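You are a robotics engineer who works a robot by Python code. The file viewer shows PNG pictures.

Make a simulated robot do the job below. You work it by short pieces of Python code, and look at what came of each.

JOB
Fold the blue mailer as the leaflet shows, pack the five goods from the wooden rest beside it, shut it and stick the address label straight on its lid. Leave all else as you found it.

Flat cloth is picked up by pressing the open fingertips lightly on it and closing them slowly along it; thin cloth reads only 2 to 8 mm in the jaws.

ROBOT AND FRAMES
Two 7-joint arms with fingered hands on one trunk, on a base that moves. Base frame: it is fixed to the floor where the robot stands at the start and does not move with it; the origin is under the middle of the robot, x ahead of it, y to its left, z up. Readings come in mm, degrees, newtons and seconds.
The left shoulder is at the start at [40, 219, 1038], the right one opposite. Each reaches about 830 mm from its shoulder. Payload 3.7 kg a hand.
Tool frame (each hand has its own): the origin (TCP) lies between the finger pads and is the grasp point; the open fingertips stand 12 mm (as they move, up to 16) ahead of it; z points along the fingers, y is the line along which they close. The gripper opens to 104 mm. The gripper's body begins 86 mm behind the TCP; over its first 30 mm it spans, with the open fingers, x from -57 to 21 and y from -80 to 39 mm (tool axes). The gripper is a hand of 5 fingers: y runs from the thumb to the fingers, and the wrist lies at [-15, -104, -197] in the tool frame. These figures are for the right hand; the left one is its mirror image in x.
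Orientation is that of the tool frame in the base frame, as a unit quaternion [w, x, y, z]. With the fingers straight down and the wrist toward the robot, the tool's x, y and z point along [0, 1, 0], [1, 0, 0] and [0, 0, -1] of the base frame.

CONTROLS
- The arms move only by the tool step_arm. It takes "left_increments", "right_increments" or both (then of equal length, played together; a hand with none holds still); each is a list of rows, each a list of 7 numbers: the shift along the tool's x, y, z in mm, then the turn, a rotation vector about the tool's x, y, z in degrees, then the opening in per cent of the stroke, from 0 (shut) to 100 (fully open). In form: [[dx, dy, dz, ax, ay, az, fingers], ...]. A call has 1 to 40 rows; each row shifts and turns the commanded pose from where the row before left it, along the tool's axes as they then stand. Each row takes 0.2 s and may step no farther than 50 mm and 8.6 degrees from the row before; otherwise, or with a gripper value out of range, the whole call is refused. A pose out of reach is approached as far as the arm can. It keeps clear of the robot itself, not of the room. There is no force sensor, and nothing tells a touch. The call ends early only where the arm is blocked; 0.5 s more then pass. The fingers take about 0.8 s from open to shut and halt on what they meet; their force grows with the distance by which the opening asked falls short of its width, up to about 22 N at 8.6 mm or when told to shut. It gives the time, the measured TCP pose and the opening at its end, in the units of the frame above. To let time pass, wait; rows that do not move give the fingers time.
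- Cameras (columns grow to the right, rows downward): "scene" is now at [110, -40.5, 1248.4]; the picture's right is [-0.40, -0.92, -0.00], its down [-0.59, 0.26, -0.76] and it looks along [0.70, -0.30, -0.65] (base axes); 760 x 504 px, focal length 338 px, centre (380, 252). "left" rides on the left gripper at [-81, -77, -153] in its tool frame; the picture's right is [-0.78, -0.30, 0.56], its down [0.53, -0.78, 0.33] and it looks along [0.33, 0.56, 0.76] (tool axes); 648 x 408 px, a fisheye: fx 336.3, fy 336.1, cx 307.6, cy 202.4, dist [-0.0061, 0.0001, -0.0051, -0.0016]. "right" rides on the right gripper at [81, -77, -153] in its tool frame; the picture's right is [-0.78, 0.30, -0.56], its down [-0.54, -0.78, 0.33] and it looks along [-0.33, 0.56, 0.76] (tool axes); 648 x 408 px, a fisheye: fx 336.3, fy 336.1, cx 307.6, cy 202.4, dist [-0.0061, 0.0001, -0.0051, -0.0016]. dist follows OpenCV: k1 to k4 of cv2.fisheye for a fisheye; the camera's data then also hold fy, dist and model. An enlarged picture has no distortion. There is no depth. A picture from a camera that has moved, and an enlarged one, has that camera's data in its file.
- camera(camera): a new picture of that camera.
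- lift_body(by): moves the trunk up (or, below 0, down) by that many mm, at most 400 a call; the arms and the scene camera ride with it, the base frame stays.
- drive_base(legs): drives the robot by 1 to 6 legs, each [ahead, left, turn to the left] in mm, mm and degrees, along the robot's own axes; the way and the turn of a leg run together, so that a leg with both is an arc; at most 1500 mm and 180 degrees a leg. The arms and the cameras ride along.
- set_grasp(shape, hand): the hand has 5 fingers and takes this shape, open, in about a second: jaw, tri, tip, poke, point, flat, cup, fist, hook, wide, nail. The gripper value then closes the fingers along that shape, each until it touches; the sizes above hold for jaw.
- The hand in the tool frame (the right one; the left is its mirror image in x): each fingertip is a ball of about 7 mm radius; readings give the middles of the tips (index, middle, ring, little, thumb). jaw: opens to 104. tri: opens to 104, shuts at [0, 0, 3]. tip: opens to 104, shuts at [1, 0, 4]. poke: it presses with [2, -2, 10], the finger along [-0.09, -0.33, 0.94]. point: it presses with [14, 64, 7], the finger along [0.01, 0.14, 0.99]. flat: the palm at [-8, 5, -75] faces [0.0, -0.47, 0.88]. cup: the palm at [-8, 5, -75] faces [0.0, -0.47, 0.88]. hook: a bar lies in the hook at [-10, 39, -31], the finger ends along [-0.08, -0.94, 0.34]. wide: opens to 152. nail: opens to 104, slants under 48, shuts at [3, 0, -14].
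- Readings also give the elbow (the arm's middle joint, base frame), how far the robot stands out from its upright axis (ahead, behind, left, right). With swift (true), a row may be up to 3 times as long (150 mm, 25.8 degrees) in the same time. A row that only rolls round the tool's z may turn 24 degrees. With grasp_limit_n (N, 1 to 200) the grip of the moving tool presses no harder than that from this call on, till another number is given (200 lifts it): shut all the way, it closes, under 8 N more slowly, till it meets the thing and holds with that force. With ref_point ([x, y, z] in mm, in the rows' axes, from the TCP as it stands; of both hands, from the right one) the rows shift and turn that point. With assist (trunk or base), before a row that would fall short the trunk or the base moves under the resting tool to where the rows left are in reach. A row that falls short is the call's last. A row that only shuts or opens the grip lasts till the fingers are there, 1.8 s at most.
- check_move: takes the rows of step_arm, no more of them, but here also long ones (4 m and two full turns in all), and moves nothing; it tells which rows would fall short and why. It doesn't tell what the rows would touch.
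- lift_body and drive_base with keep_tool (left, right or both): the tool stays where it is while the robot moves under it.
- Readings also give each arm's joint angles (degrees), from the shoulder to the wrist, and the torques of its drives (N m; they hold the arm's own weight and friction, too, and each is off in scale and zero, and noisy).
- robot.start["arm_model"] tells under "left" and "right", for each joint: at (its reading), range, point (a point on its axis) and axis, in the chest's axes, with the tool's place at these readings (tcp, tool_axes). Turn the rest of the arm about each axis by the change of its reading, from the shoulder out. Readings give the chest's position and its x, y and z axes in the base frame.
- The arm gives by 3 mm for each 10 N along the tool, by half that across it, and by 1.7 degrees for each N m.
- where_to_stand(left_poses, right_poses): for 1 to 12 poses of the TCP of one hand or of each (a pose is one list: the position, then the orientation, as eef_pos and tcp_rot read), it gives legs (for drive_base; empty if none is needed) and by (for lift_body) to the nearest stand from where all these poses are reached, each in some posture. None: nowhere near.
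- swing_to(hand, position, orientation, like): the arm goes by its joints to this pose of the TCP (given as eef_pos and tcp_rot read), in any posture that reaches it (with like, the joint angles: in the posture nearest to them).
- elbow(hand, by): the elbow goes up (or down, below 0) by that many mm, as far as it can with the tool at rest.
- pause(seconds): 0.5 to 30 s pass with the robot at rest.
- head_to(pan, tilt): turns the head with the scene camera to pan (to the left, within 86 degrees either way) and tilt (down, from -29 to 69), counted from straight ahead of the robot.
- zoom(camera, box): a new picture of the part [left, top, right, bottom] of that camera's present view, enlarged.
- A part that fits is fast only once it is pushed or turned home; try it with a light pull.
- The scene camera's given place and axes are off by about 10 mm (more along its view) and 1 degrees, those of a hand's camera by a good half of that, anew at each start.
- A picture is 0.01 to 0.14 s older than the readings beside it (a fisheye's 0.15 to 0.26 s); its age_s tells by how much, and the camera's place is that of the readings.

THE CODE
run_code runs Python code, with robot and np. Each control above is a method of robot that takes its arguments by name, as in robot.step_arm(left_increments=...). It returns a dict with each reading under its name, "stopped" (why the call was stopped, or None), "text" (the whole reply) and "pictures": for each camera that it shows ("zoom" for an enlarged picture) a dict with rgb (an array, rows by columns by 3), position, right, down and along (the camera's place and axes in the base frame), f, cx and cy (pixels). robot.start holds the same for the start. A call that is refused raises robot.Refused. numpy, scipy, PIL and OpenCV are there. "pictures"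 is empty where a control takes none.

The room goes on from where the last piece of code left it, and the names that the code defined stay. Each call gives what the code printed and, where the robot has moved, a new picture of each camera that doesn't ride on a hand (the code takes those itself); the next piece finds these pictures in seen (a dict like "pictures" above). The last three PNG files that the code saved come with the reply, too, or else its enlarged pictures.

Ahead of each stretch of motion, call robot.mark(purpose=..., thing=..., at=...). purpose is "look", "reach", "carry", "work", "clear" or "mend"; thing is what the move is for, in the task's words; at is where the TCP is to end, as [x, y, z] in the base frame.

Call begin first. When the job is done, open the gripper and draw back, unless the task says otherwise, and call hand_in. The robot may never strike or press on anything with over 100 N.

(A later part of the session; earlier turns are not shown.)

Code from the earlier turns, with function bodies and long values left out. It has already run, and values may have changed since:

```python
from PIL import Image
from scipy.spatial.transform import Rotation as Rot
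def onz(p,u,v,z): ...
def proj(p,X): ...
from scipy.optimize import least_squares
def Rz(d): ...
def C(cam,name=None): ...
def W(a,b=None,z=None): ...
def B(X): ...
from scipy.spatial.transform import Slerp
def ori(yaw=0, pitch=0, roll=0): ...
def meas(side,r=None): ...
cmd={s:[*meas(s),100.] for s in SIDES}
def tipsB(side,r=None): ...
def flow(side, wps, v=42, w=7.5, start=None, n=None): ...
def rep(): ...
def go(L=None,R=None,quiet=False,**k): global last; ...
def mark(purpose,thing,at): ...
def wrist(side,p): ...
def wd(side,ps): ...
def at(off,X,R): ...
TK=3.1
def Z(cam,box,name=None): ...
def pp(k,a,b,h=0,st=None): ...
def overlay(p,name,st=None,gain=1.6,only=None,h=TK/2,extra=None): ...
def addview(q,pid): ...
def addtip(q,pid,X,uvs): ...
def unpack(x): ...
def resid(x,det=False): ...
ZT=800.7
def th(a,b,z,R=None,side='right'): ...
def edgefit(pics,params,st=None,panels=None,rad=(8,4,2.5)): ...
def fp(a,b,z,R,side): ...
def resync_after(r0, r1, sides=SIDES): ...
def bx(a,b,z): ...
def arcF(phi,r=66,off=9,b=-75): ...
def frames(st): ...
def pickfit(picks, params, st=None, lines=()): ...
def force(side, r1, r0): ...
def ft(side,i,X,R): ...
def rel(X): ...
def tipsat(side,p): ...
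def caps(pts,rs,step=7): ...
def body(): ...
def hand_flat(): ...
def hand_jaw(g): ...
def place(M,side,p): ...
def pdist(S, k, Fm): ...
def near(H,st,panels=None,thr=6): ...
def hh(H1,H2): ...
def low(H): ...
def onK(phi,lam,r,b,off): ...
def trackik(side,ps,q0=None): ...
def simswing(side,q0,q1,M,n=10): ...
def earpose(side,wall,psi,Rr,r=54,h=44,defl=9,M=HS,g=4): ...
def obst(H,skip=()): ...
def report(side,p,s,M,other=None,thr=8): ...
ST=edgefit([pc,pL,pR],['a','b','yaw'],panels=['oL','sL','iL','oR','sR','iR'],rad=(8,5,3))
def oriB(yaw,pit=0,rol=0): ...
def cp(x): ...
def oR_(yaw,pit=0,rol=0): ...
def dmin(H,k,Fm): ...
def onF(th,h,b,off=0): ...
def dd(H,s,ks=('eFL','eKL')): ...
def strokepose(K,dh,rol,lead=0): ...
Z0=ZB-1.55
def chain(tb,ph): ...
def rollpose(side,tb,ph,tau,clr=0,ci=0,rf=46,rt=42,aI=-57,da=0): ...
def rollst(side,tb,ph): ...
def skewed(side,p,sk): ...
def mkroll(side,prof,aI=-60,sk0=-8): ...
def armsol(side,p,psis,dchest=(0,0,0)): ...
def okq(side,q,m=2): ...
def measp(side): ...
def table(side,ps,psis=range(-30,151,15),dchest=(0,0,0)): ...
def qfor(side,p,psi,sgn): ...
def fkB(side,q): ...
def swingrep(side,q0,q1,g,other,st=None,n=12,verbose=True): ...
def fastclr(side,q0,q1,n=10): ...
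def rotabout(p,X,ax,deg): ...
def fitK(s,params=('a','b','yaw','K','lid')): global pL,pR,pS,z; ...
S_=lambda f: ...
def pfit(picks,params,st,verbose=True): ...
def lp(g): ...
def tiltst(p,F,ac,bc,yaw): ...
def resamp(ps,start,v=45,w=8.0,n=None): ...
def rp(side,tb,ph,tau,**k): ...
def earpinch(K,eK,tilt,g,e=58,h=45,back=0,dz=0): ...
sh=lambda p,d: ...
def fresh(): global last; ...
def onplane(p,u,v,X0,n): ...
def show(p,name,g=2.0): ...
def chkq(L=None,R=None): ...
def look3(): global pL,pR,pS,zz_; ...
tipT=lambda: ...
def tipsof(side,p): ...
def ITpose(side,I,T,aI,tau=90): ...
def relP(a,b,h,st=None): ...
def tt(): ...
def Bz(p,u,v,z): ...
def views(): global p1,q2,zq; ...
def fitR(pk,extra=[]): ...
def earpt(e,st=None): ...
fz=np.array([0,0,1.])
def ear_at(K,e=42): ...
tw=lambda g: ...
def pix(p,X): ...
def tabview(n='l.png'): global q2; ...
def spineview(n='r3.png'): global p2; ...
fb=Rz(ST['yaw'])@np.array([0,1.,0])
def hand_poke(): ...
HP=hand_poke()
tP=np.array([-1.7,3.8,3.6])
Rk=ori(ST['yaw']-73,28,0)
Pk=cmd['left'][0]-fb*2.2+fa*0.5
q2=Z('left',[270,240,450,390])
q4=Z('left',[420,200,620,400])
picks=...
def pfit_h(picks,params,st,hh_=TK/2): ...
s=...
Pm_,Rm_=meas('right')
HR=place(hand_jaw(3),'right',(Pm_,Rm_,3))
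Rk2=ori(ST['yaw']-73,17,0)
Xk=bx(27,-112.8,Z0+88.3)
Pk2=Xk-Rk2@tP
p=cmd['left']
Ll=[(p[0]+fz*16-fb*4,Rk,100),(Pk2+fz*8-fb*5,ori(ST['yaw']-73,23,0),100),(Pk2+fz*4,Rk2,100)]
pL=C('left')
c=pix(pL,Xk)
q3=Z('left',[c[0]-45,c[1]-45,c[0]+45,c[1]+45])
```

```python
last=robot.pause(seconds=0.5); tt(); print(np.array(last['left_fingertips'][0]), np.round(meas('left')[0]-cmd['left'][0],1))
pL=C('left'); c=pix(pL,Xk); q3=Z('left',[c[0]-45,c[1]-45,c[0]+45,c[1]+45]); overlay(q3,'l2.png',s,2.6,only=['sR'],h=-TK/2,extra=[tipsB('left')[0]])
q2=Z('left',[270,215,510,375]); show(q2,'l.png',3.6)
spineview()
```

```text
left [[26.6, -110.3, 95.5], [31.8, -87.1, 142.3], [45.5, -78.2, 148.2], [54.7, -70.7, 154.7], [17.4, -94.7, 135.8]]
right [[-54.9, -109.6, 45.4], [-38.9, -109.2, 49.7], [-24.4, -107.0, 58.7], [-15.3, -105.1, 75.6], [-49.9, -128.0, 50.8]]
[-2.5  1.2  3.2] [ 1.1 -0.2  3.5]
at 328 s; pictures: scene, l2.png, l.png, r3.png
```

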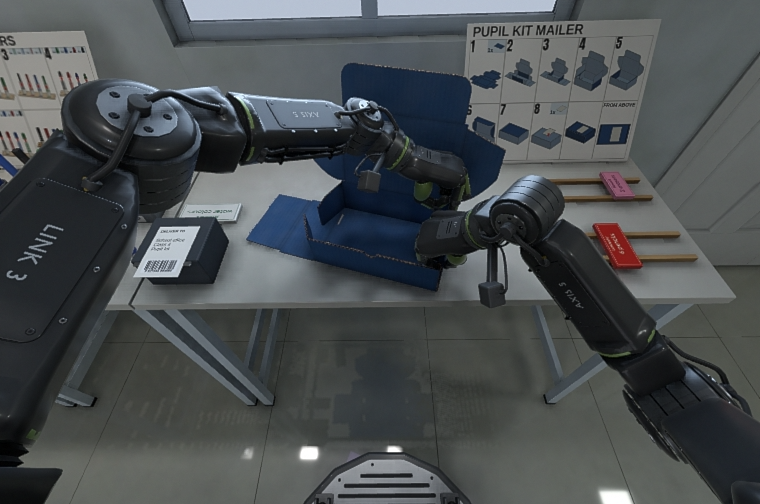

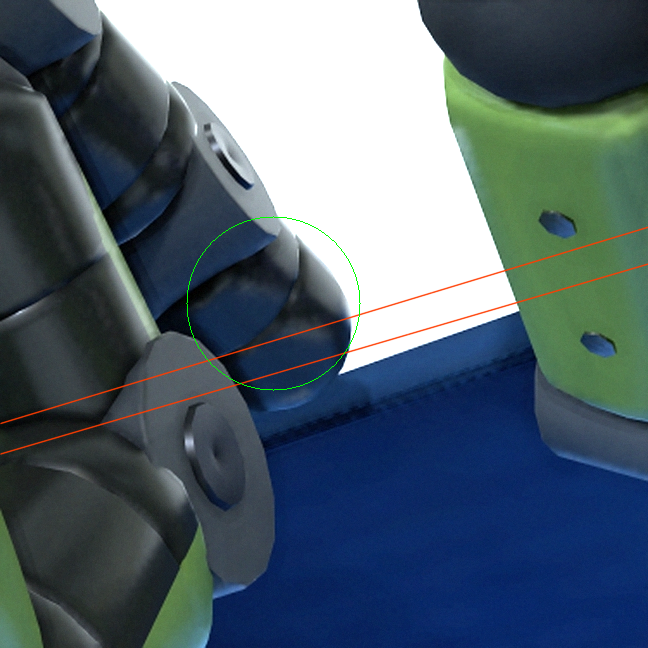

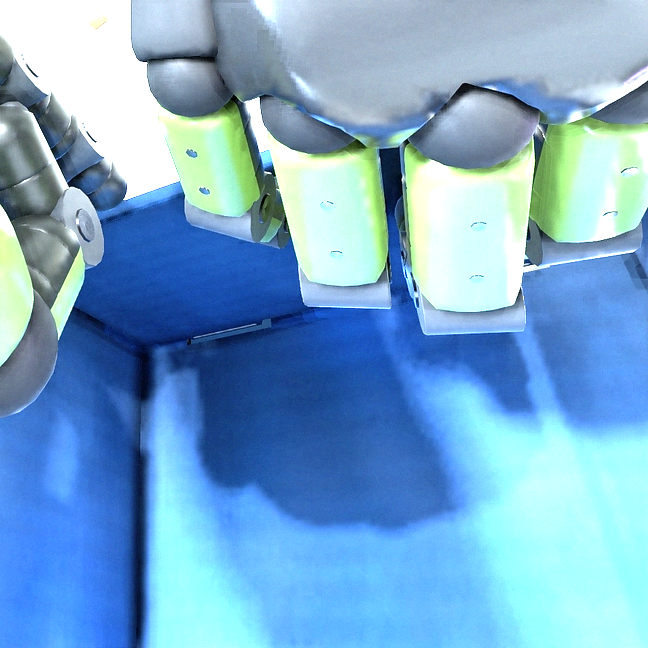

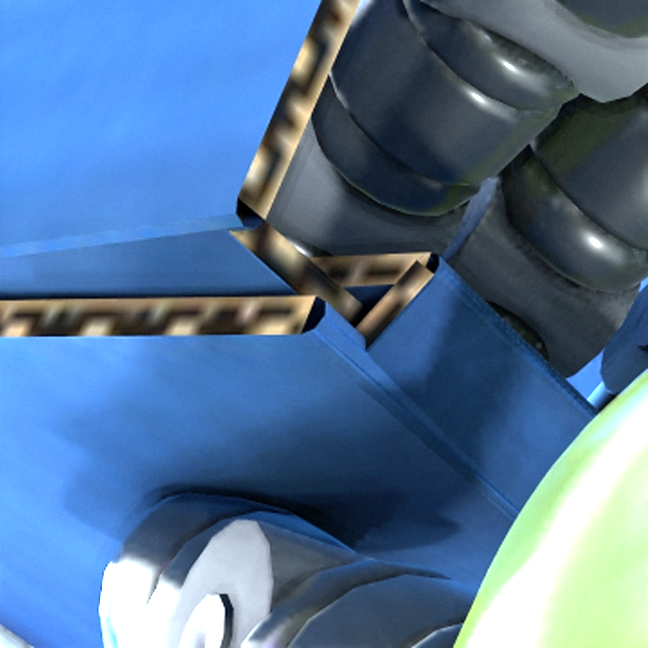

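```python
Pk=cmd['left'][0]+fb*3
mark('work','top fold of the right wall (press the tabs home)',Pk-fz*14)
go(L=[(Pk-fz*d,Rk2,100) for d in (5,10,13)]); tt(); print(np.array(last['left_fingertips'][0]))
def ballview():
    global q3
    pL=C('left'); c=pix(pL,tipsB('left')[0]); q3=Z('left',[c[0]-45,c[1]-45,c[0]+45,c[1]+45]); show(q3,'l2.png',2.8)
ballview(); spineview()
```

```text
t 328.7 | ["left joints allow a turn about the tool's z of: [20.0, -120.0]"]
left P [ -78.3 -139.2  893.6] err [ 0.7 -0.4  9.7] rot [-0.8 -0.   0.1] gap 0.0 q [  94.    2. -123.   52.   -4.   45.   92.]
right P [-157.5 -125.3  853.1] err [-2.4  5.4  9.7] rot [ 0.5 -0.5  0.4] gap 11.5 q [  31.   26.  -32.  115. -137.   88.  149.]
left [[27.1, -105.8, 88.1], [31.5, -84.3, 135.4], [45.2, -75.3, 141.2], [54.3, -67.7, 147.8], [17.1, -91.9, 128.9]]
right [[-54.9, -109.8, 45.3], [-39.0, -109.3, 49.7], [-24.5, -107.0, 58.7], [-15.5, -105.0, 75.5], [-51.1, -126.7, 49.6]]
[-1.2 -0.5  3.3]
at 329 s; pictures: scene, l2.png, r3.png
```

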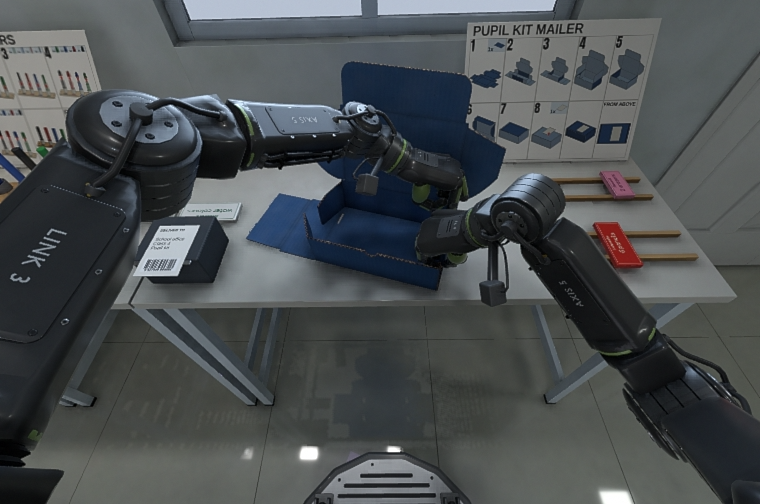

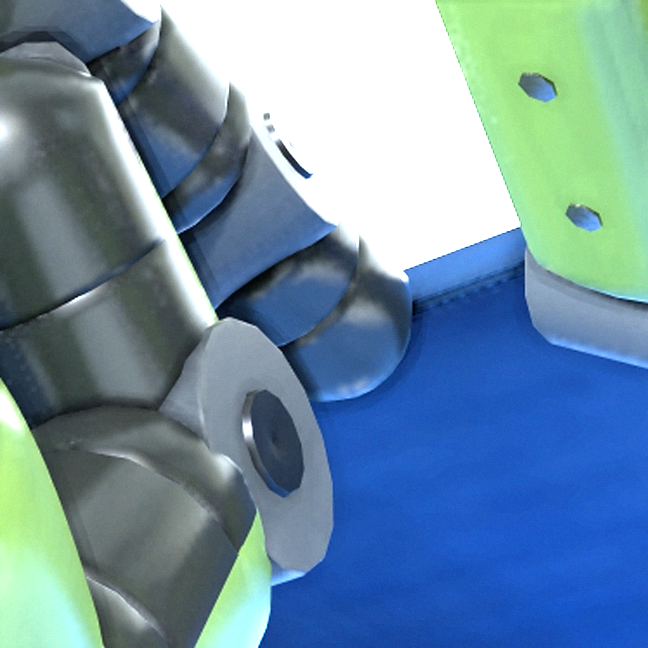

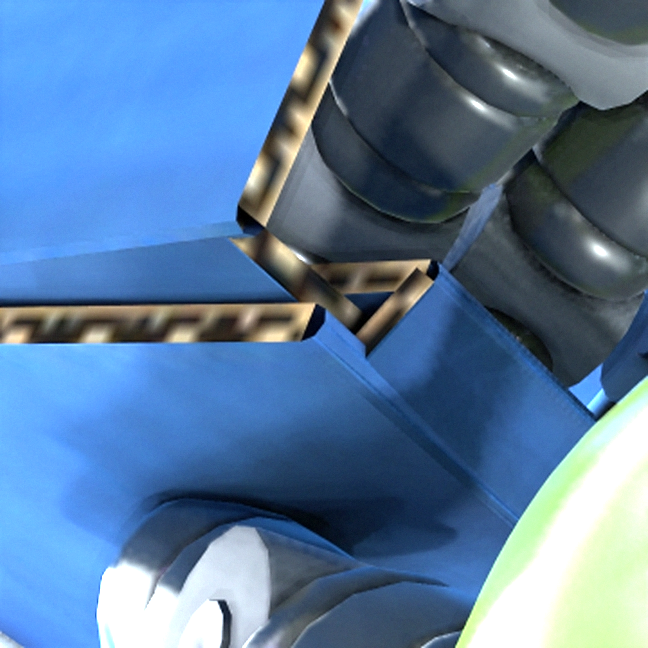

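```python
go(L=[(Pk-fz*d-fb*e,Rk2,100) for d,e in ((16,1.5),(19,2.5),(21.5,3))]); tt(); print(np.array(last['left_fingertips'][0]))
ballview(); spineview()
q2=Z('left',[315,285,405,350]); show(q2,'l.png',4.5)
```

```text
t 329.4 | ["left joints allow a turn about the tool's z of: [20.0, -120.0]"]
left P [ -78.6 -141.3  891.6] err [ 1.5  0.2 16.2] rot [-1.  -0.2  0.3] gap 0.0 q [  93.    2. -122.   52.   -4.   45.   92.]
right P [-157.6 -125.5  852.9] err [-2.5  5.2  9.5] rot [ 0.5 -0.6  0.3] gap 11.5 q [  31.   26.  -32.  115. -137.   88.  149.]
left [[25.8, -106.3, 86.7], [31.7, -86.3, 133.4], [45.3, -77.2, 139.2], [54.4, -69.6, 145.8], [17.4, -93.9, 126.8]]
right [[-54.9, -110.0, 45.1], [-39.4, -107.9, 50.0], [-24.5, -107.2, 58.5], [-15.5, -105.3, 75.4], [-51.1, -126.9, 49.4]]
[-2.5 -2.3  2. ]
at 329 s; pictures: scene, l2.png, r3.png, l.png
```

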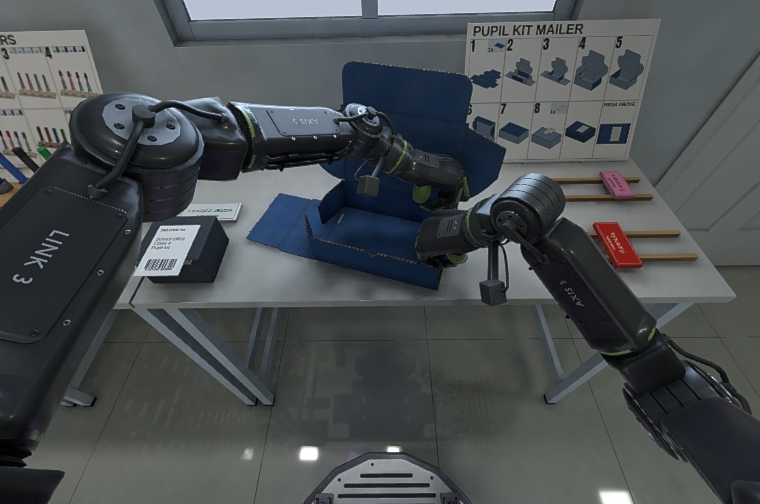

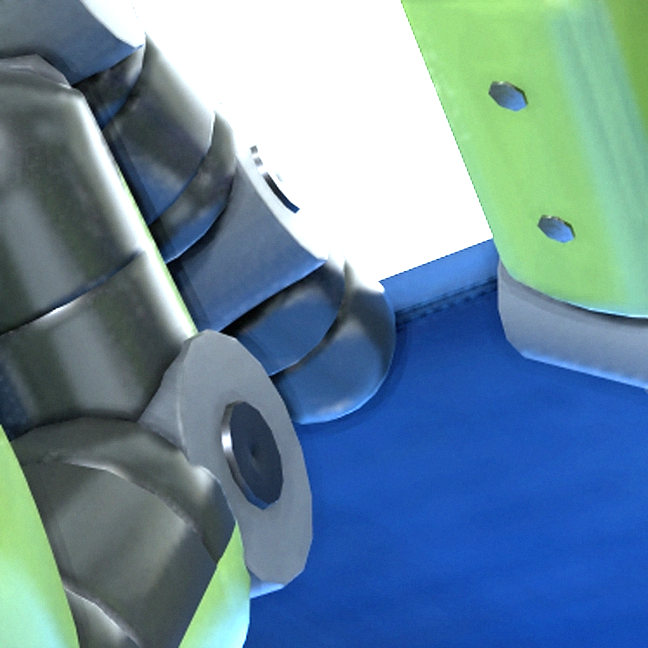

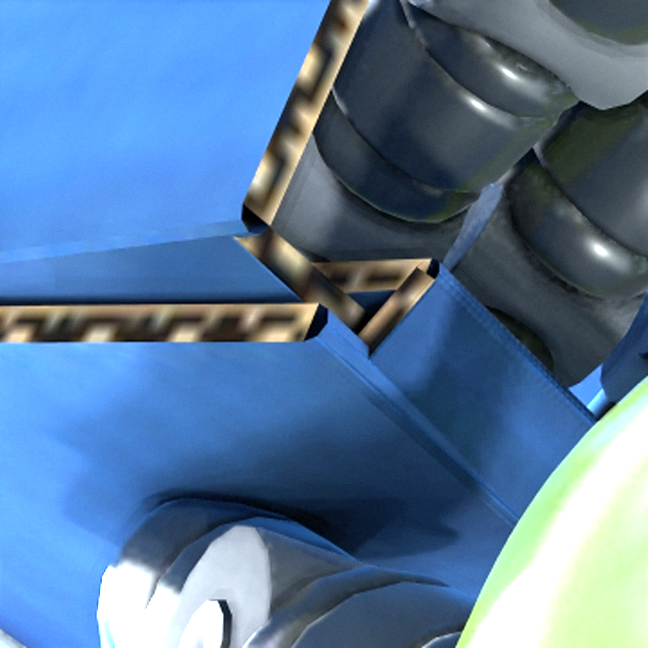

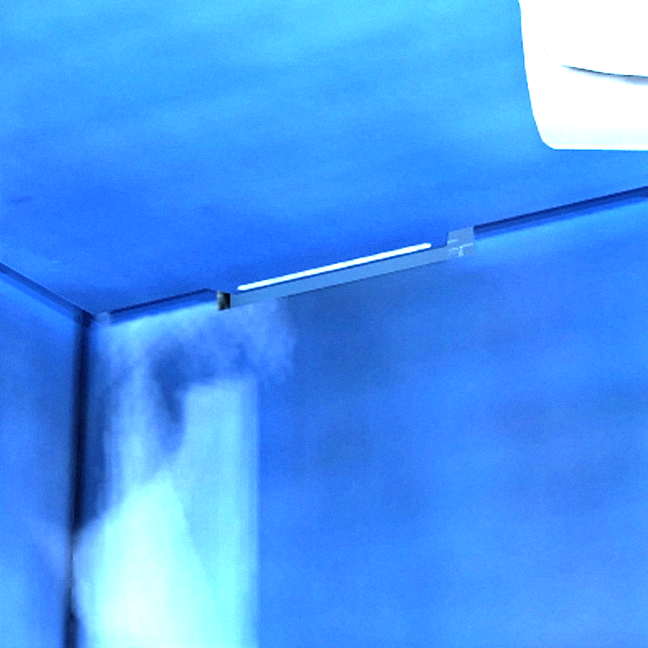

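```python
pR=C('right'); c=pix(pR,pp('sR',-76.4,-202,0)); boxS=[c[0]-36,c[1]-36,c[0]+36,c[1]+36]
pa=Z('right',boxS)
go(L=[(Pk-fz*25-fb*4,Rk2,100)],quiet=True)
last=robot.pause(seconds=1.5); rep()
pb=Z('right',boxS)
Image.fromarray(np.clip(np.hstack([pa['rgb'][120:420,150:500],pb['rgb'][120:420,150:500]])*2.6,0,255).astype(np.uint8)).resize((1400,600)).save('cmp.png')
ballview()
```

```text
left P [ -79.2 -142.   891.1] err [ 1.3  0.4 19.2] rot [-1.3 -0.2  0.2] gap 0.0 q [  93.    2. -122.   52.   -4.   45.   91.]
right P [-156.6 -125.9  852.1] err [-1.5  4.9  8.7] rot [ 0.4 -0.5  0.3] gap 11.5 q [  31.   26.  -32.  115. -137.   88.  149.]
at 332 s; pictures: scene, cmp.png, l2.png
```

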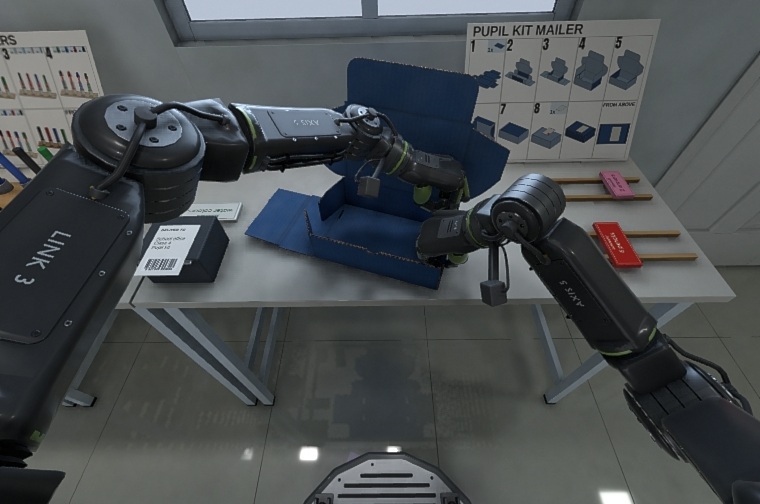

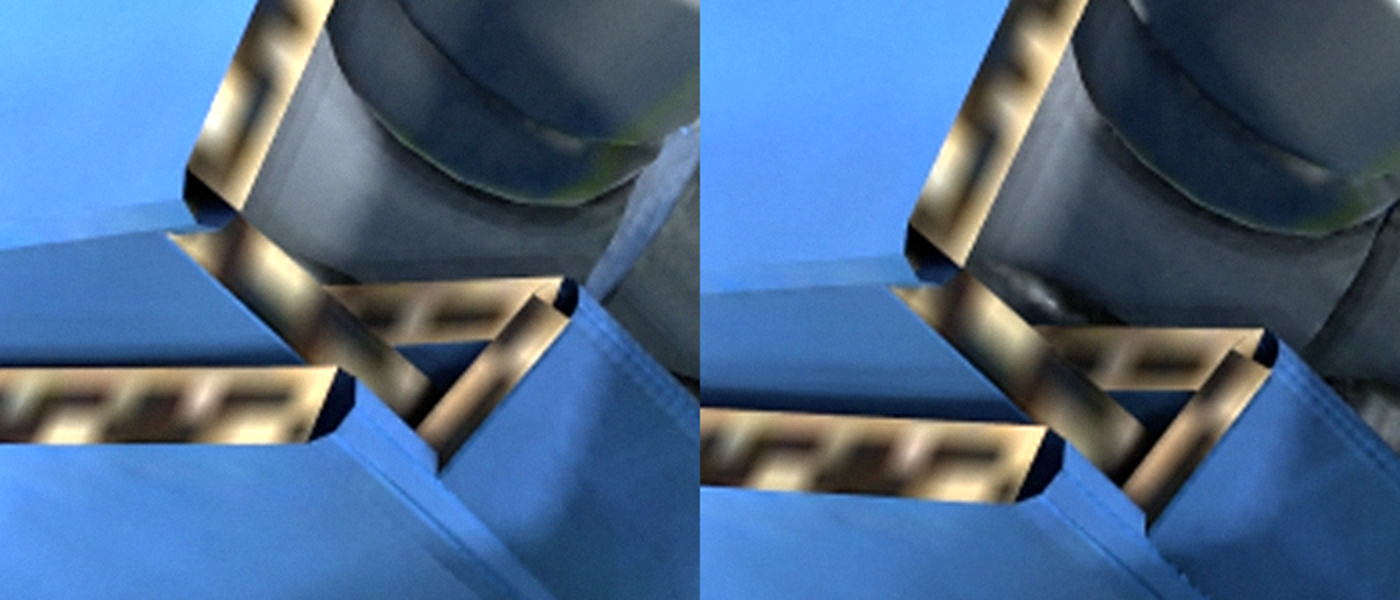

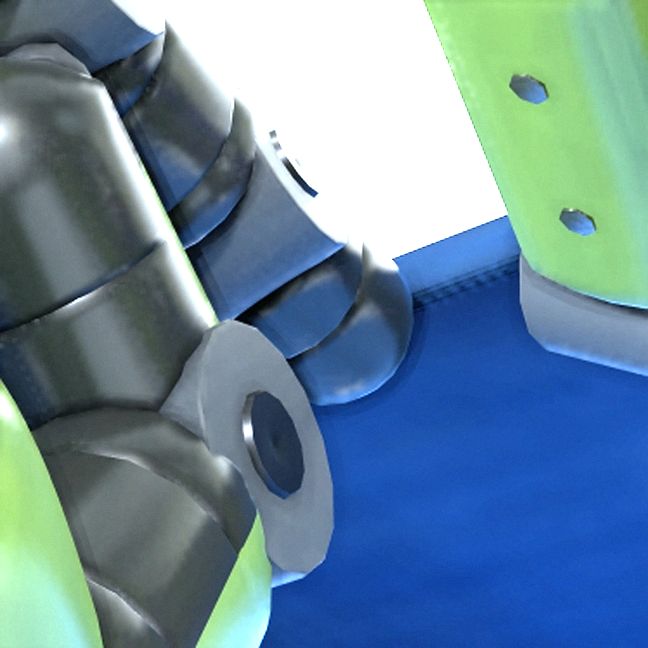

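```python
go(L=[(Pk-fz*26.5-fb*1.0,Rk2,100)],quiet=True)
last=robot.pause(seconds=3); rep()
def cmpS():
    global pa,pb
    pa=pb; pb=Z('right',boxS)
    Image.fromarray(np.clip(np.hstack([pa['rgb'][120:420,150:500],pb['rgb'][120:420,150:500]])*2.6,0,255).astype(np.uint8)).resize((1400,600)).save('cmp.png')
cmpS(); ballview(); q2=Z('left',[315,285,405,350]); show(q2,'l.png',4.5)
```

```text
left P [ -80.  -138.6  890.1] err [-0.6  1.1 19.7] rot [-1.6 -0.2  0.1] gap 0.0 q [  93.    2. -122.   52.   -4.   45.   91.]
right P [-155.3 -128.2  852.5] err [-0.2  2.5  9.1] rot [ 0.4 -0.6  0.1] gap 11.2 q [  31.   26.  -32.  115. -137.   88.  149.]
at 335 s; pictures: scene, cmp.png, l2.png, l.png
```

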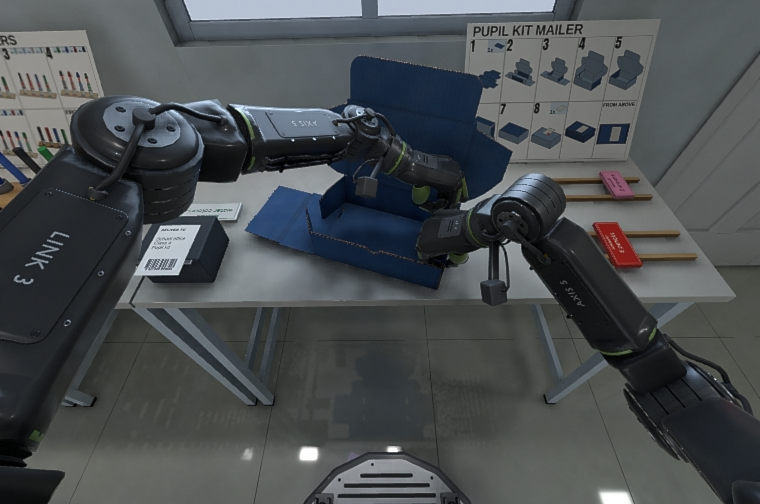

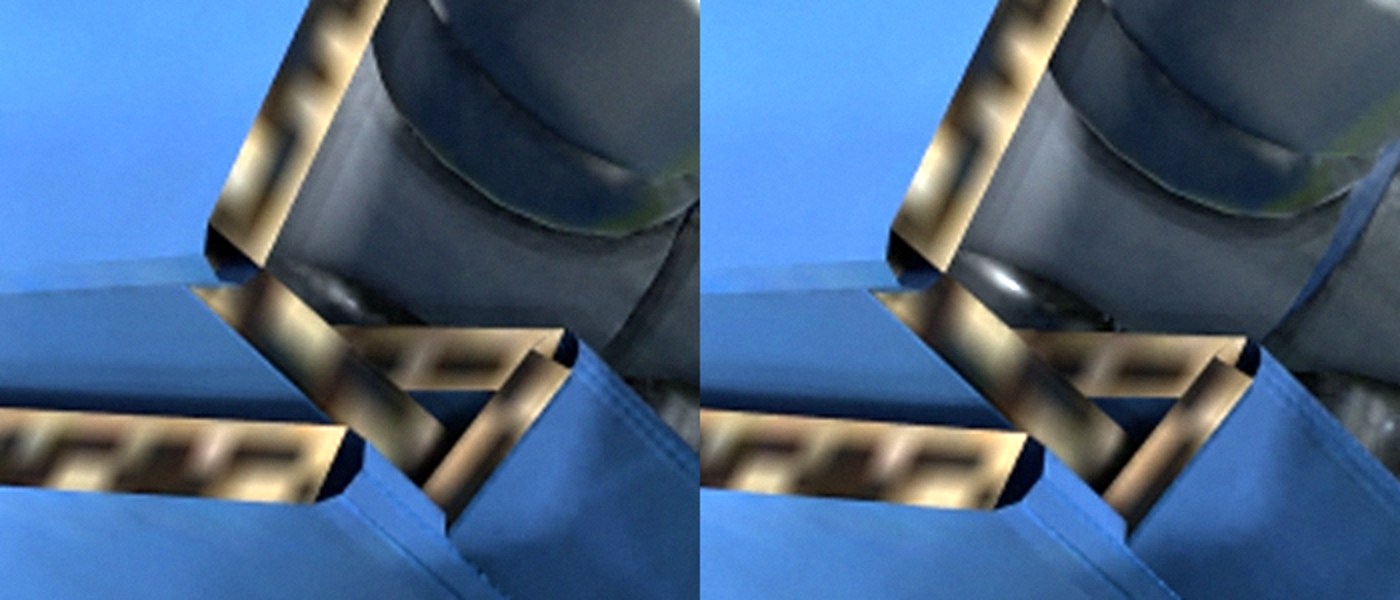

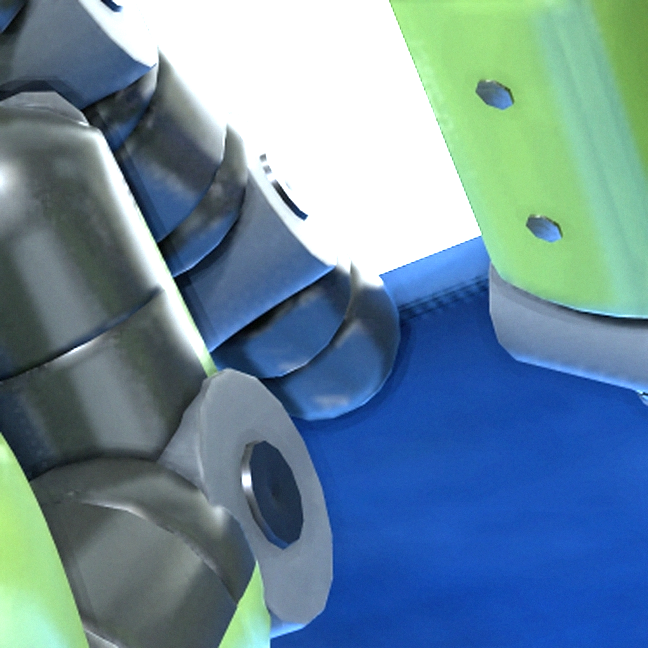

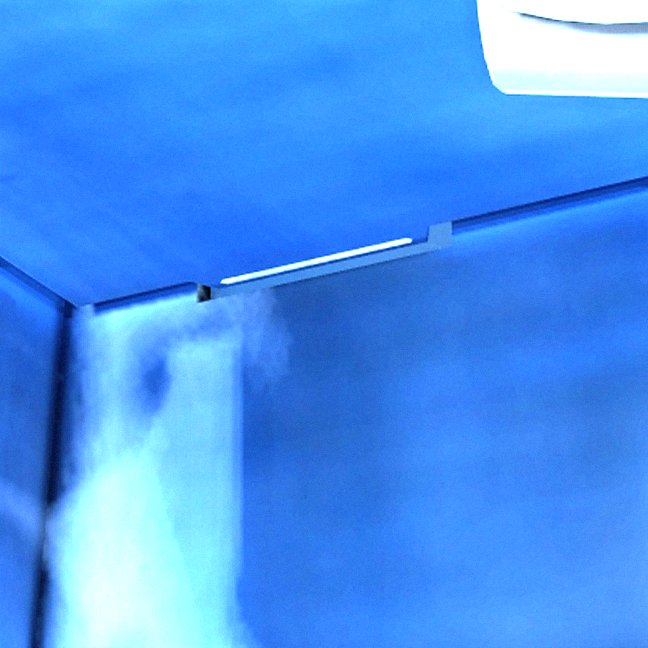

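```python
ST.update(a=-68,b=-31,yaw=-18.5,F=83.6)
fa=Rz(ST['yaw'])@np.array([1.,0,0]); fb=Rz(ST['yaw'])@np.array([0,1.,0]); tt()
Pm_,Rm_=meas('right'); HR=place(hand_jaw(3),'right',(Pm_,Rm_,3))
elb=B(np.array(last['right_elbow'])) if 'right_elbow' in last else None; print([k for k in last if 'elbow' in k],elb)
wr=wrist('right',(Pm_,Rm_,0))
if elb is not None: HR['fore']=np.array(caps([wr,elb],[45,55],20))
fT=np.array([0,-0.25,0.968])
def pokeR(dirv,roll):
    d=np.array(dirv,float); d/=np.linalg.norm(d)
    up=fz-d*(fz@d); up/=np.linalg.norm(up); side=np.cross(up,d)
    yy=np.cos(np.radians(roll))*up-np.sin(np.radians(roll))*side
    A=np.column_stack([np.cross(yy,d),yy,d]); yt=np.array([0,0.968,0.25]); Bm=np.column_stack([np.cross(yt,fT),yt,fT])
    return A@Bm.T
res=[]
for de in (15,25):
  for yw in (0,-12,-24):
    for roll in (0,20,40,60,75,90):
        d=Rz(yw)@fa*np.cos(np.radians(de))-fz*np.sin(np.radians(de)); R_=pokeR(d,roll)
        X=bx(-88,-108,Z0+62); p=(X-R_@tP,R_,100); H=place(HP,'left',p)
        tab=min(float(np.min(np.hypot(np.maximum(-202-S[:,0],0),np.maximum(S[:,2]-ZT,0))-S[:,3])) for S in H.values())
        res.append((round(float(np.degrees(Rot.from_matrix(R_@Rk2.T).magnitude()))),de,yw,roll,hh(H,HR),round(tab),wd('left',[p])[0]))
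for r in sorted(res): print(r)
```

```text
left [[22.1, -111.8, 85.1], [26.9, -84.8, 131.7], [41.0, -76.5, 137.5], [50.5, -69.3, 144.0], [12.2, -91.7, 125.2]]
right [[-56.3, -108.5, 44.1], [-39.7, -107.8, 49.9], [-25.0, -107.5, 58.3], [-15.5, -108.0, 74.6], [-52.8, -127.2, 49.4]]
['left_elbow', 'right_elbow'] [-410.7 -364.4  904.5]
(64, 25, -24, 40, (1, 'little', 'index'), 15, np.float64(458.0))
(64, 25, -24, 60, (-4, 'little', 'palm'), 30, np.float64(456.0))
(64, 25, -12, 60, (-1, 'little', 'palm'), 39, np.float64(424.0))
(64, 25, 0, 75, (3, 'little', 'palm'), 51, np.float64(389.0))
(65, 25, -12, 75, (1, 'little', 'palm'), 49, np.float64(418.0))
(66, 25, 0, 60, (3, 'little', 'palm'), 43, np.float64(399.0))
(66, 25, 0, 90, (5, 'little', 'palm'), 56, np.float64(382.0))
(67, 25, -24, 75, (-2, 'little', 'palm'), 19, np.float64(454.0))
(67, 25, -12, 40, (5, 'little', 'index'), 33, np.float64(433.0))
(69, 25, -12, 90, (2, 'little', 'palm'), 45, np.float64(413.0))
(70, 25, -24, 20, (7, 'ring', 'index'), 29, np.float64(458.0))
(72, 25, 0, 40, (9, 'little', 'palm'), 39, np.float64(418.0))
(74, 15, -24, 40, (11, 'little', 'index'), -2, np.float64(486.0))
(74, 15, -24, 60, (7, 'little', 'palm'), 0, np.float64(476.0))
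(74, 15, -12, 60, (10, 'little', 'palm'), 29, np.float64(444.0))
(74, 15, 0, 75, (12, 'index', 'index'), 42, np.float64(402.0))
(74, 25, -24, 90, (-1, 'little', 'palm'), 19, np.float64(450.0))
(75, 15, -12, 75, (12, 'index', 'index'), 41, np.float64(430.0))
(76, 15, 0, 60, (12, 'index', 'index'), 33, np.float64(421.0))
(76, 15, 0, 90, (12, 'index', 'index'), 54, np.float64(386.0))
(76, 25, -12, 20, (12, 'index', 'index'), 35, np.float64(443.0))
(77, 15, -24, 75, (9, 'little', 'palm'), 7, np.float64(465.0))
(77, 15, -12, 40, (12, 'index', 'index'), 22, np.float64(463.0))
(78, 15, -12, 90, (12, 'index', 'index'), 28, np.float64(416.0))
(79, 15, -24, 20, (12, 'index', 'index'), 18, np.float64(492.0))
(80, 25, -24, 0, (12, 'index', 'index'), 38, np.float64(455.0))
(81, 15, 0, 40, (12, 'index', 'index'), 28, np.float64(448.0))
(82, 15, -24, 90, (9, 'little', 'palm'), -8, np.float64(452.0))
(82, 25, 0, 20, (12, 'index', 'index'), 41, np.float64(439.0))
(84, 15, -12, 20, (12, 'index', 'index'), 24, np.float64(479.0))
(87, 15, -24, 0, (12, 'index', 'index'), 28, np.float64(493.0))
(87, 25, -12, 0, (12, 'index', 'index'), 43, np.float64(452.0))
(90, 15, 0, 20, (12, 'index', 'index'), 30, np.float64(474.0))
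(94, 15, -12, 0, (12, 'index', 'index'), 32, np.float64(490.0))
(95, 25, 0, 0, (12, 'index', 'index'), 45, np.float64(460.0))
(101, 15, 0, 0, (12, 'index', 'index'), 35, np.float64(497.0))
at 335 s; pictures: none, as the robot has not moved
```

```python
d_=fa*np.cos(np.radians(15))-fz*np.sin(np.radians(15)); Rf=pokeR(d_,72)
def tp(X,R_): return (np.array(X)-R_@tP,R_,100)
sl=Slerp([0,1],Rot.from_matrix([Rk2,Rf])); Rs=lambda t: sl(t).as_matrix()
p0=cmd['left']
wps=[tp(bx(22,-104,Z0+98),Rk2),tp(bx(8,-45,Z0+115),Rs(0.15)),tp(bx(-55,-15,Z0+116),Rs(0.45)),tp(bx(-112,-45,Z0+92),Rs(0.78)),tp(bx(-112,-95,Z0+64),Rs(0.97)),tp(bx(-100,-106,Z0+62),Rf)]
Ll=[(p0[0]+fz*18+fb*1,Rk2,100)]; Ll+=flow('left',wps,v=42,w=8,start=Ll[0])
print(len(Ll),chkq(L=Ll))
for p in Ll:
    H=place(HP,'left',p); print((rel(p[0]+p[1]@tP)-[0,0,Z0]).round(0),hh(H,HR),near(H,ST,['lid','dR','K','F','tuck'],thr=10)[:1])
```

```text
11 check 11 : every row is in reach
[  23. -111.   84.] (16, 'thumb', 'little') [(3.0, 'lid', 'little', [209, -109], 'in')]
[ 17. -81. 108.] (24, 'thumb', 'palm') []
[  7. -43. 115.] (38, 'index', 'palm') []
[-12. -23. 116.] (38, 'middle', 'palm') []
[-39. -14. 116.] (41, 'middle', 'palm') []
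[-60. -17. 116.] (42, 'middle', 'palm') []
[-81. -26. 110.] (35, 'middle', 'palm') []
[-101.  -36.  101.] (34, 'middle', 'palm') []
[-114.  -47.   90.] (36, 'index', 'index') []
[-116.  -75.   72.] (30, 'index', 'index') []
[-100. -106.   62.] (22, 'index', 'index') [(4.7, 'F', 'index', [-143, -106], 'out')]
at 335 s; pictures: scene
```

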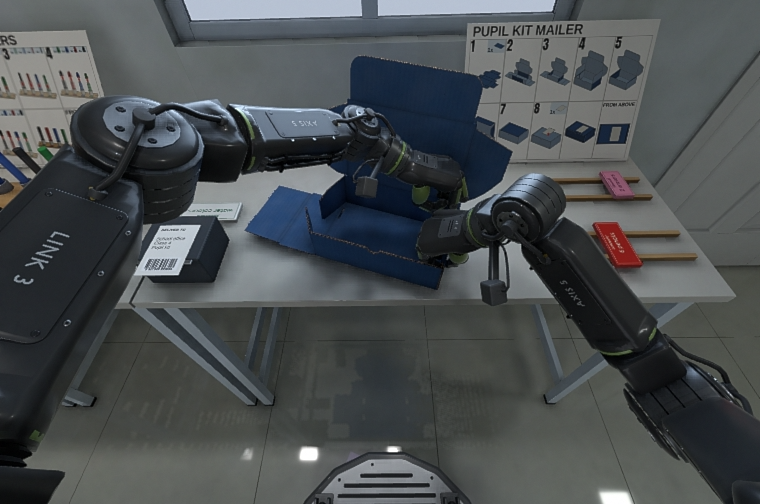

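```python
Ll[-1]=list(tp(bx(-103,-104,Z0+62),Rf))
p=cmd['right']
mark('mend','front wall of the mailer (push upright)',Ll[-1][0])
go(L=Ll,R=[sh(p,fb*1),sh(p,fb*2.5)]); tt()
pR=C('right'); overlay(pR,'r.png',ST,2.0,only=['sR','oR','F'],h=0,extra=[tipsB('left')[0]])
pL=C('left'); overlay(pL,'l.png',ST,2.0,only=['F','oR'],h=0,extra=[tipsB('left')[0]])
cmpS()
```

```text
t 337.9 | ["left joints allow a turn about the tool's z of: [100.0, -70.0]", "right joints allow a turn about the tool's z of: [30.0, -360.0]"]
left P [-199.8  -93.5  869.2] err [-0.4 -2.   4.1] rot [0.  0.1 0.4] gap 0.0 q [ 18.  29. -56. 109. -55.   9.  20.]
right P [-155.5 -125.5  852.2] err [-1.2  2.9  8.8] rot [ 0.4 -0.4  0.3] gap 11.2 q [  31.   26.  -32.  115. -137.   88.  150.]
left [[-102.7, -102.2, 63.7], [-147.8, -83.1, 82.5], [-150.1, -74.2, 97.2], [-154.3, -66.9, 107.9], [-145.1, -90.6, 66.9]]
right [[-57.4, -106.1, 43.8], [-41.1, -105.4, 50.0], [-26.0, -104.9, 57.9], [-16.4, -105.3, 74.1], [-53.8, -124.7, 49.1]]
at 338 s; pictures: scene, r.png, l.png, cmp.png
```

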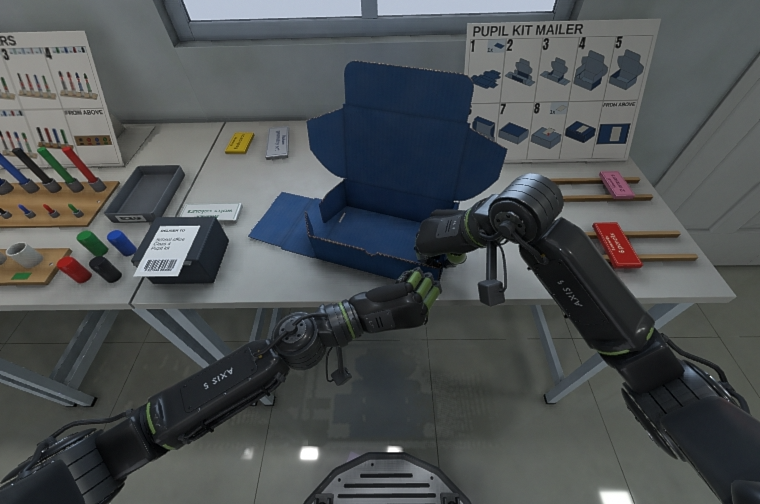

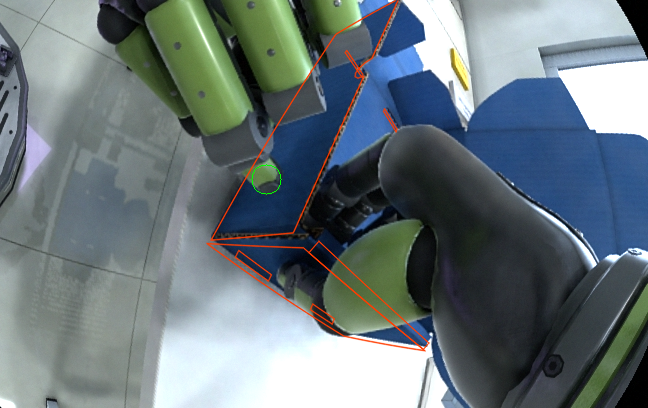

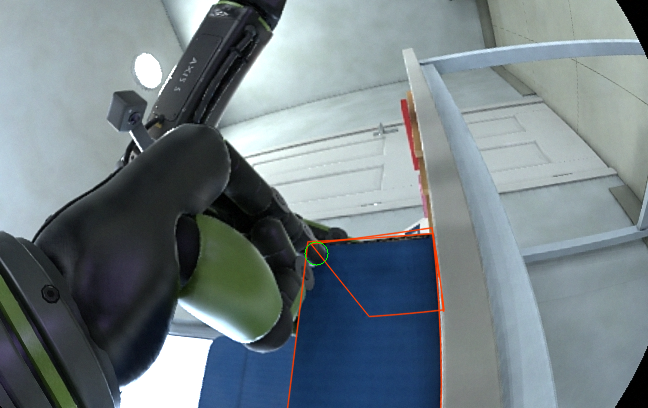

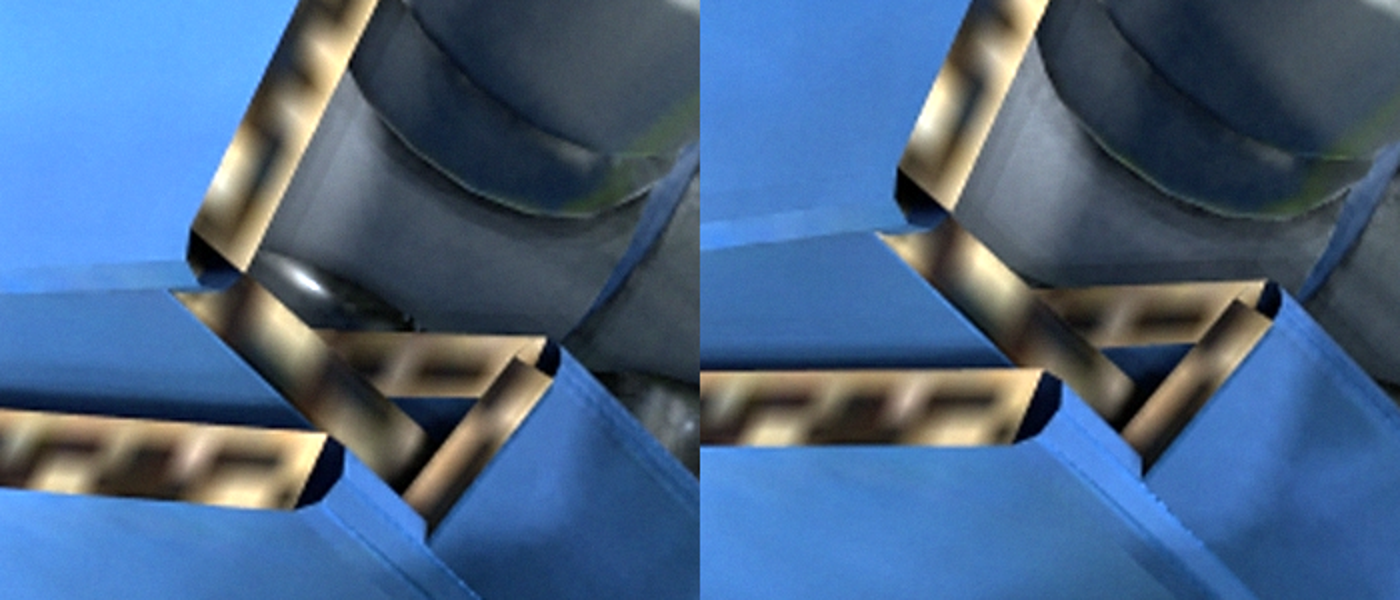

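```python
Pf=cmd['left'][0]-fb*5+fz*1
go(L=[(Pf+fa*d,Rf,100) for d in (6,12,17)]); tt(); cmpS()
pR=C('right'); show(pR,'r.png',2.0)
```

```text
t 338.9 | ["left joints allow a turn about the tool's z of: [100.0, -70.0]"]
left P [-189.6 -101.8  870.4] err [-4.7 -0.1  4.3] rot [-0.2  0.3  0.1] gap 0.0 q [ 20.  28. -57. 106. -54.   9.  20.]
right P [-155.4 -125.6  852.3] err [-1.2  2.8  8.9] rot [ 0.3 -0.5  0.1] gap 11.2 q [  31.   26.  -32.  115. -137.   88.  150.]
left [[-91.2, -106.0, 65.5], [-135.3, -87.4, 83.7], [-137.6, -78.4, 98.4], [-141.7, -71.1, 109.0], [-132.7, -94.9, 68.1]]
right [[-57.3, -106.1, 43.9], [-41.3, -106.0, 49.6], [-27.2, -105.3, 57.4], [-16.4, -105.5, 74.3], [-53.8, -124.8, 49.2]]
at 339 s; pictures: scene, cmp.png, r.png
```

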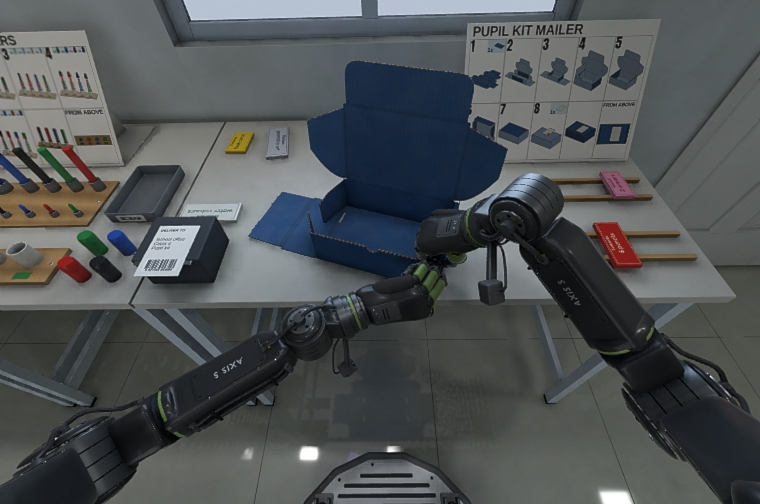

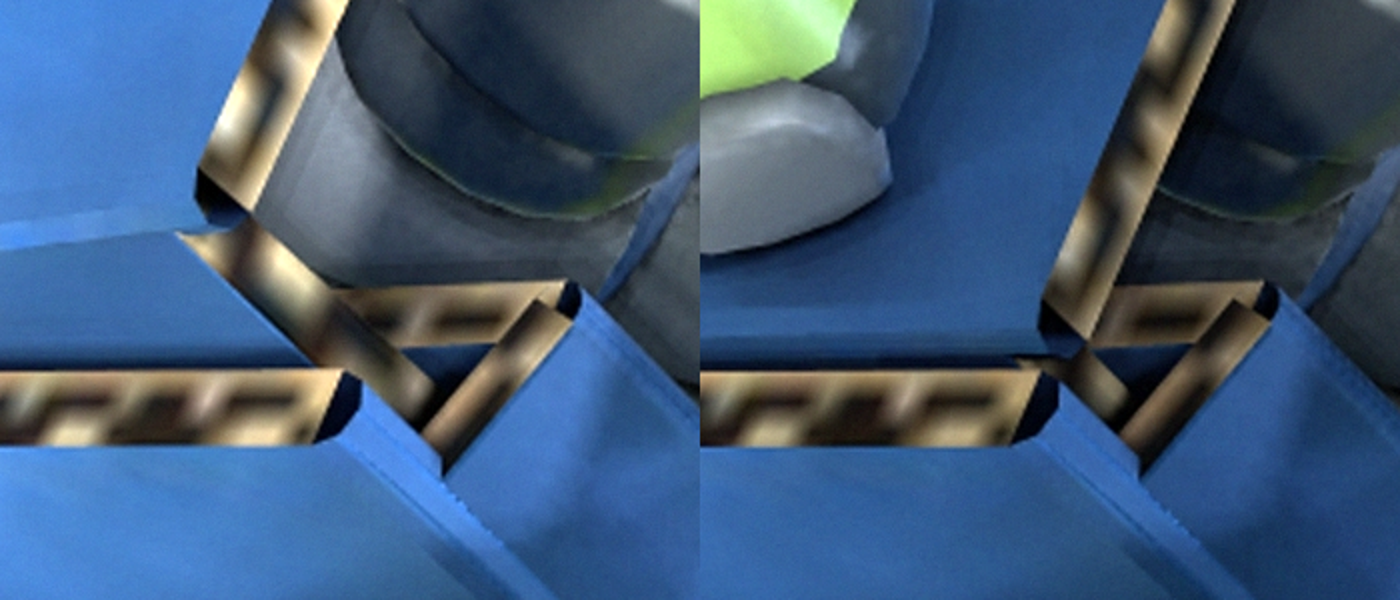

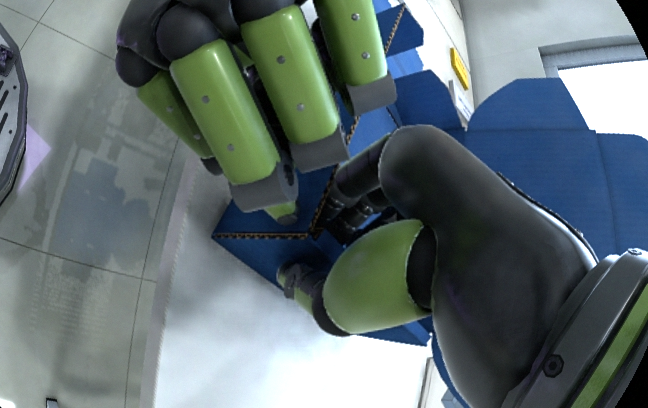

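```python
p=cmd['right']
mark('work','right inner panel (seat the tabs)',p[0]-fz*12)
go(R=[sh(p,-fz*d) for d in (4,8,12)]); tt(); cmpS()
```

```text
t 339.9 | ["right joints allow a turn about the tool's z of: [20.0, -210.0]"]
left P [-188.9 -102.3  870.8] err [-4.  -0.6  4.7] rot [0.  0.4 0. ] gap 0.0 q [ 21.  28. -57. 106. -54.   9.  20.]
right P [-156.4 -124.5  850. ] err [-2.1  3.8 18.6] rot [ 1.1 -1.3  0. ] gap 11.3 q [  30.   26.  -32.  115. -138.   86.  149.]
left [[-89.5, -106.2, 66.4], [-134.4, -87.7, 84.3], [-136.6, -78.7, 99.0], [-140.8, -71.4, 109.6], [-131.9, -95.2, 68.6]]
right [[-59.6, -105.8, 42.8], [-43.3, -106.1, 48.3], [-28.3, -106.0, 55.7], [-17.9, -105.3, 72.5], [-53.8, -123.9, 48.3]]
at 340 s; pictures: scene, cmp.png
```

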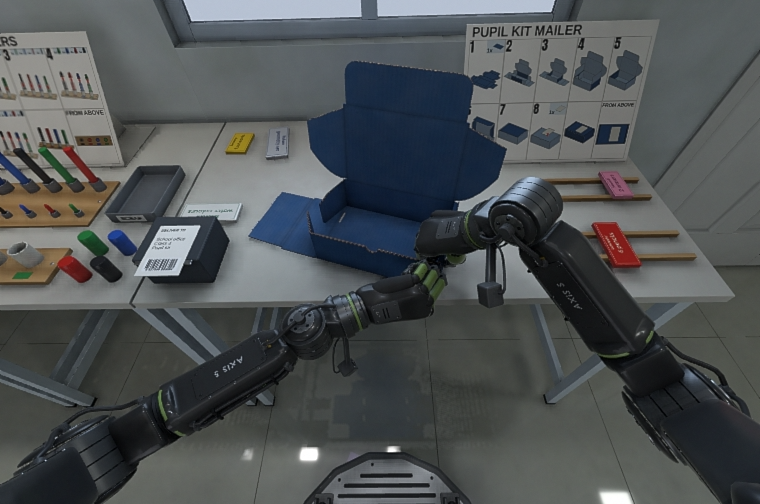

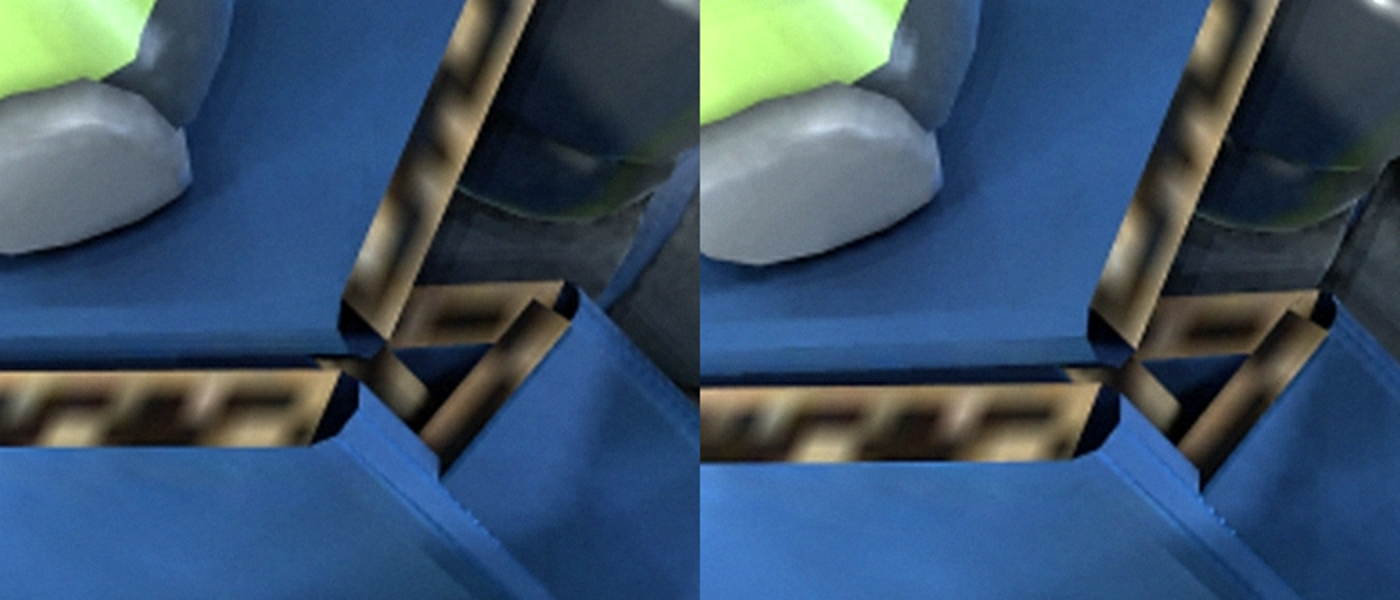

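```python
p=cmd['right']
go(R=[sh(p,fz*d) for d in (7,13,13)],grasp_limit_n=13); tt(); cmpS()
```

```text
t 340.9 | ["right joints allow a turn about the tool's z of: [30.0, -360.0]"]
left P [-187.9 -100.2  869.2] err [-3.   1.5  3.1] rot [-0.2  0.4  0.1] gap 0.0 q [ 20.  28. -57. 106. -54.   9.  20.]
right P [-155.7 -124.   851.2] err [-1.4  4.3  6.8] rot [ 0.6 -0.3 -0. ] gap 11.6 q [  31.   25.  -32.  115. -138.   88.  150.]
left [[-90.3, -106.6, 64.9], [-134.2, -85.4, 82.5], [-136.4, -76.4, 97.2], [-140.6, -69.0, 107.8], [-131.6, -92.9, 66.9]]
right [[-59.1, -105.6, 43.2], [-43.3, -104.7, 48.0], [-26.3, -104.4, 56.2], [-17.0, -104.2, 73.1], [-52.5, -123.8, 47.7]]
at 341 s; pictures: scene, cmp.png
```

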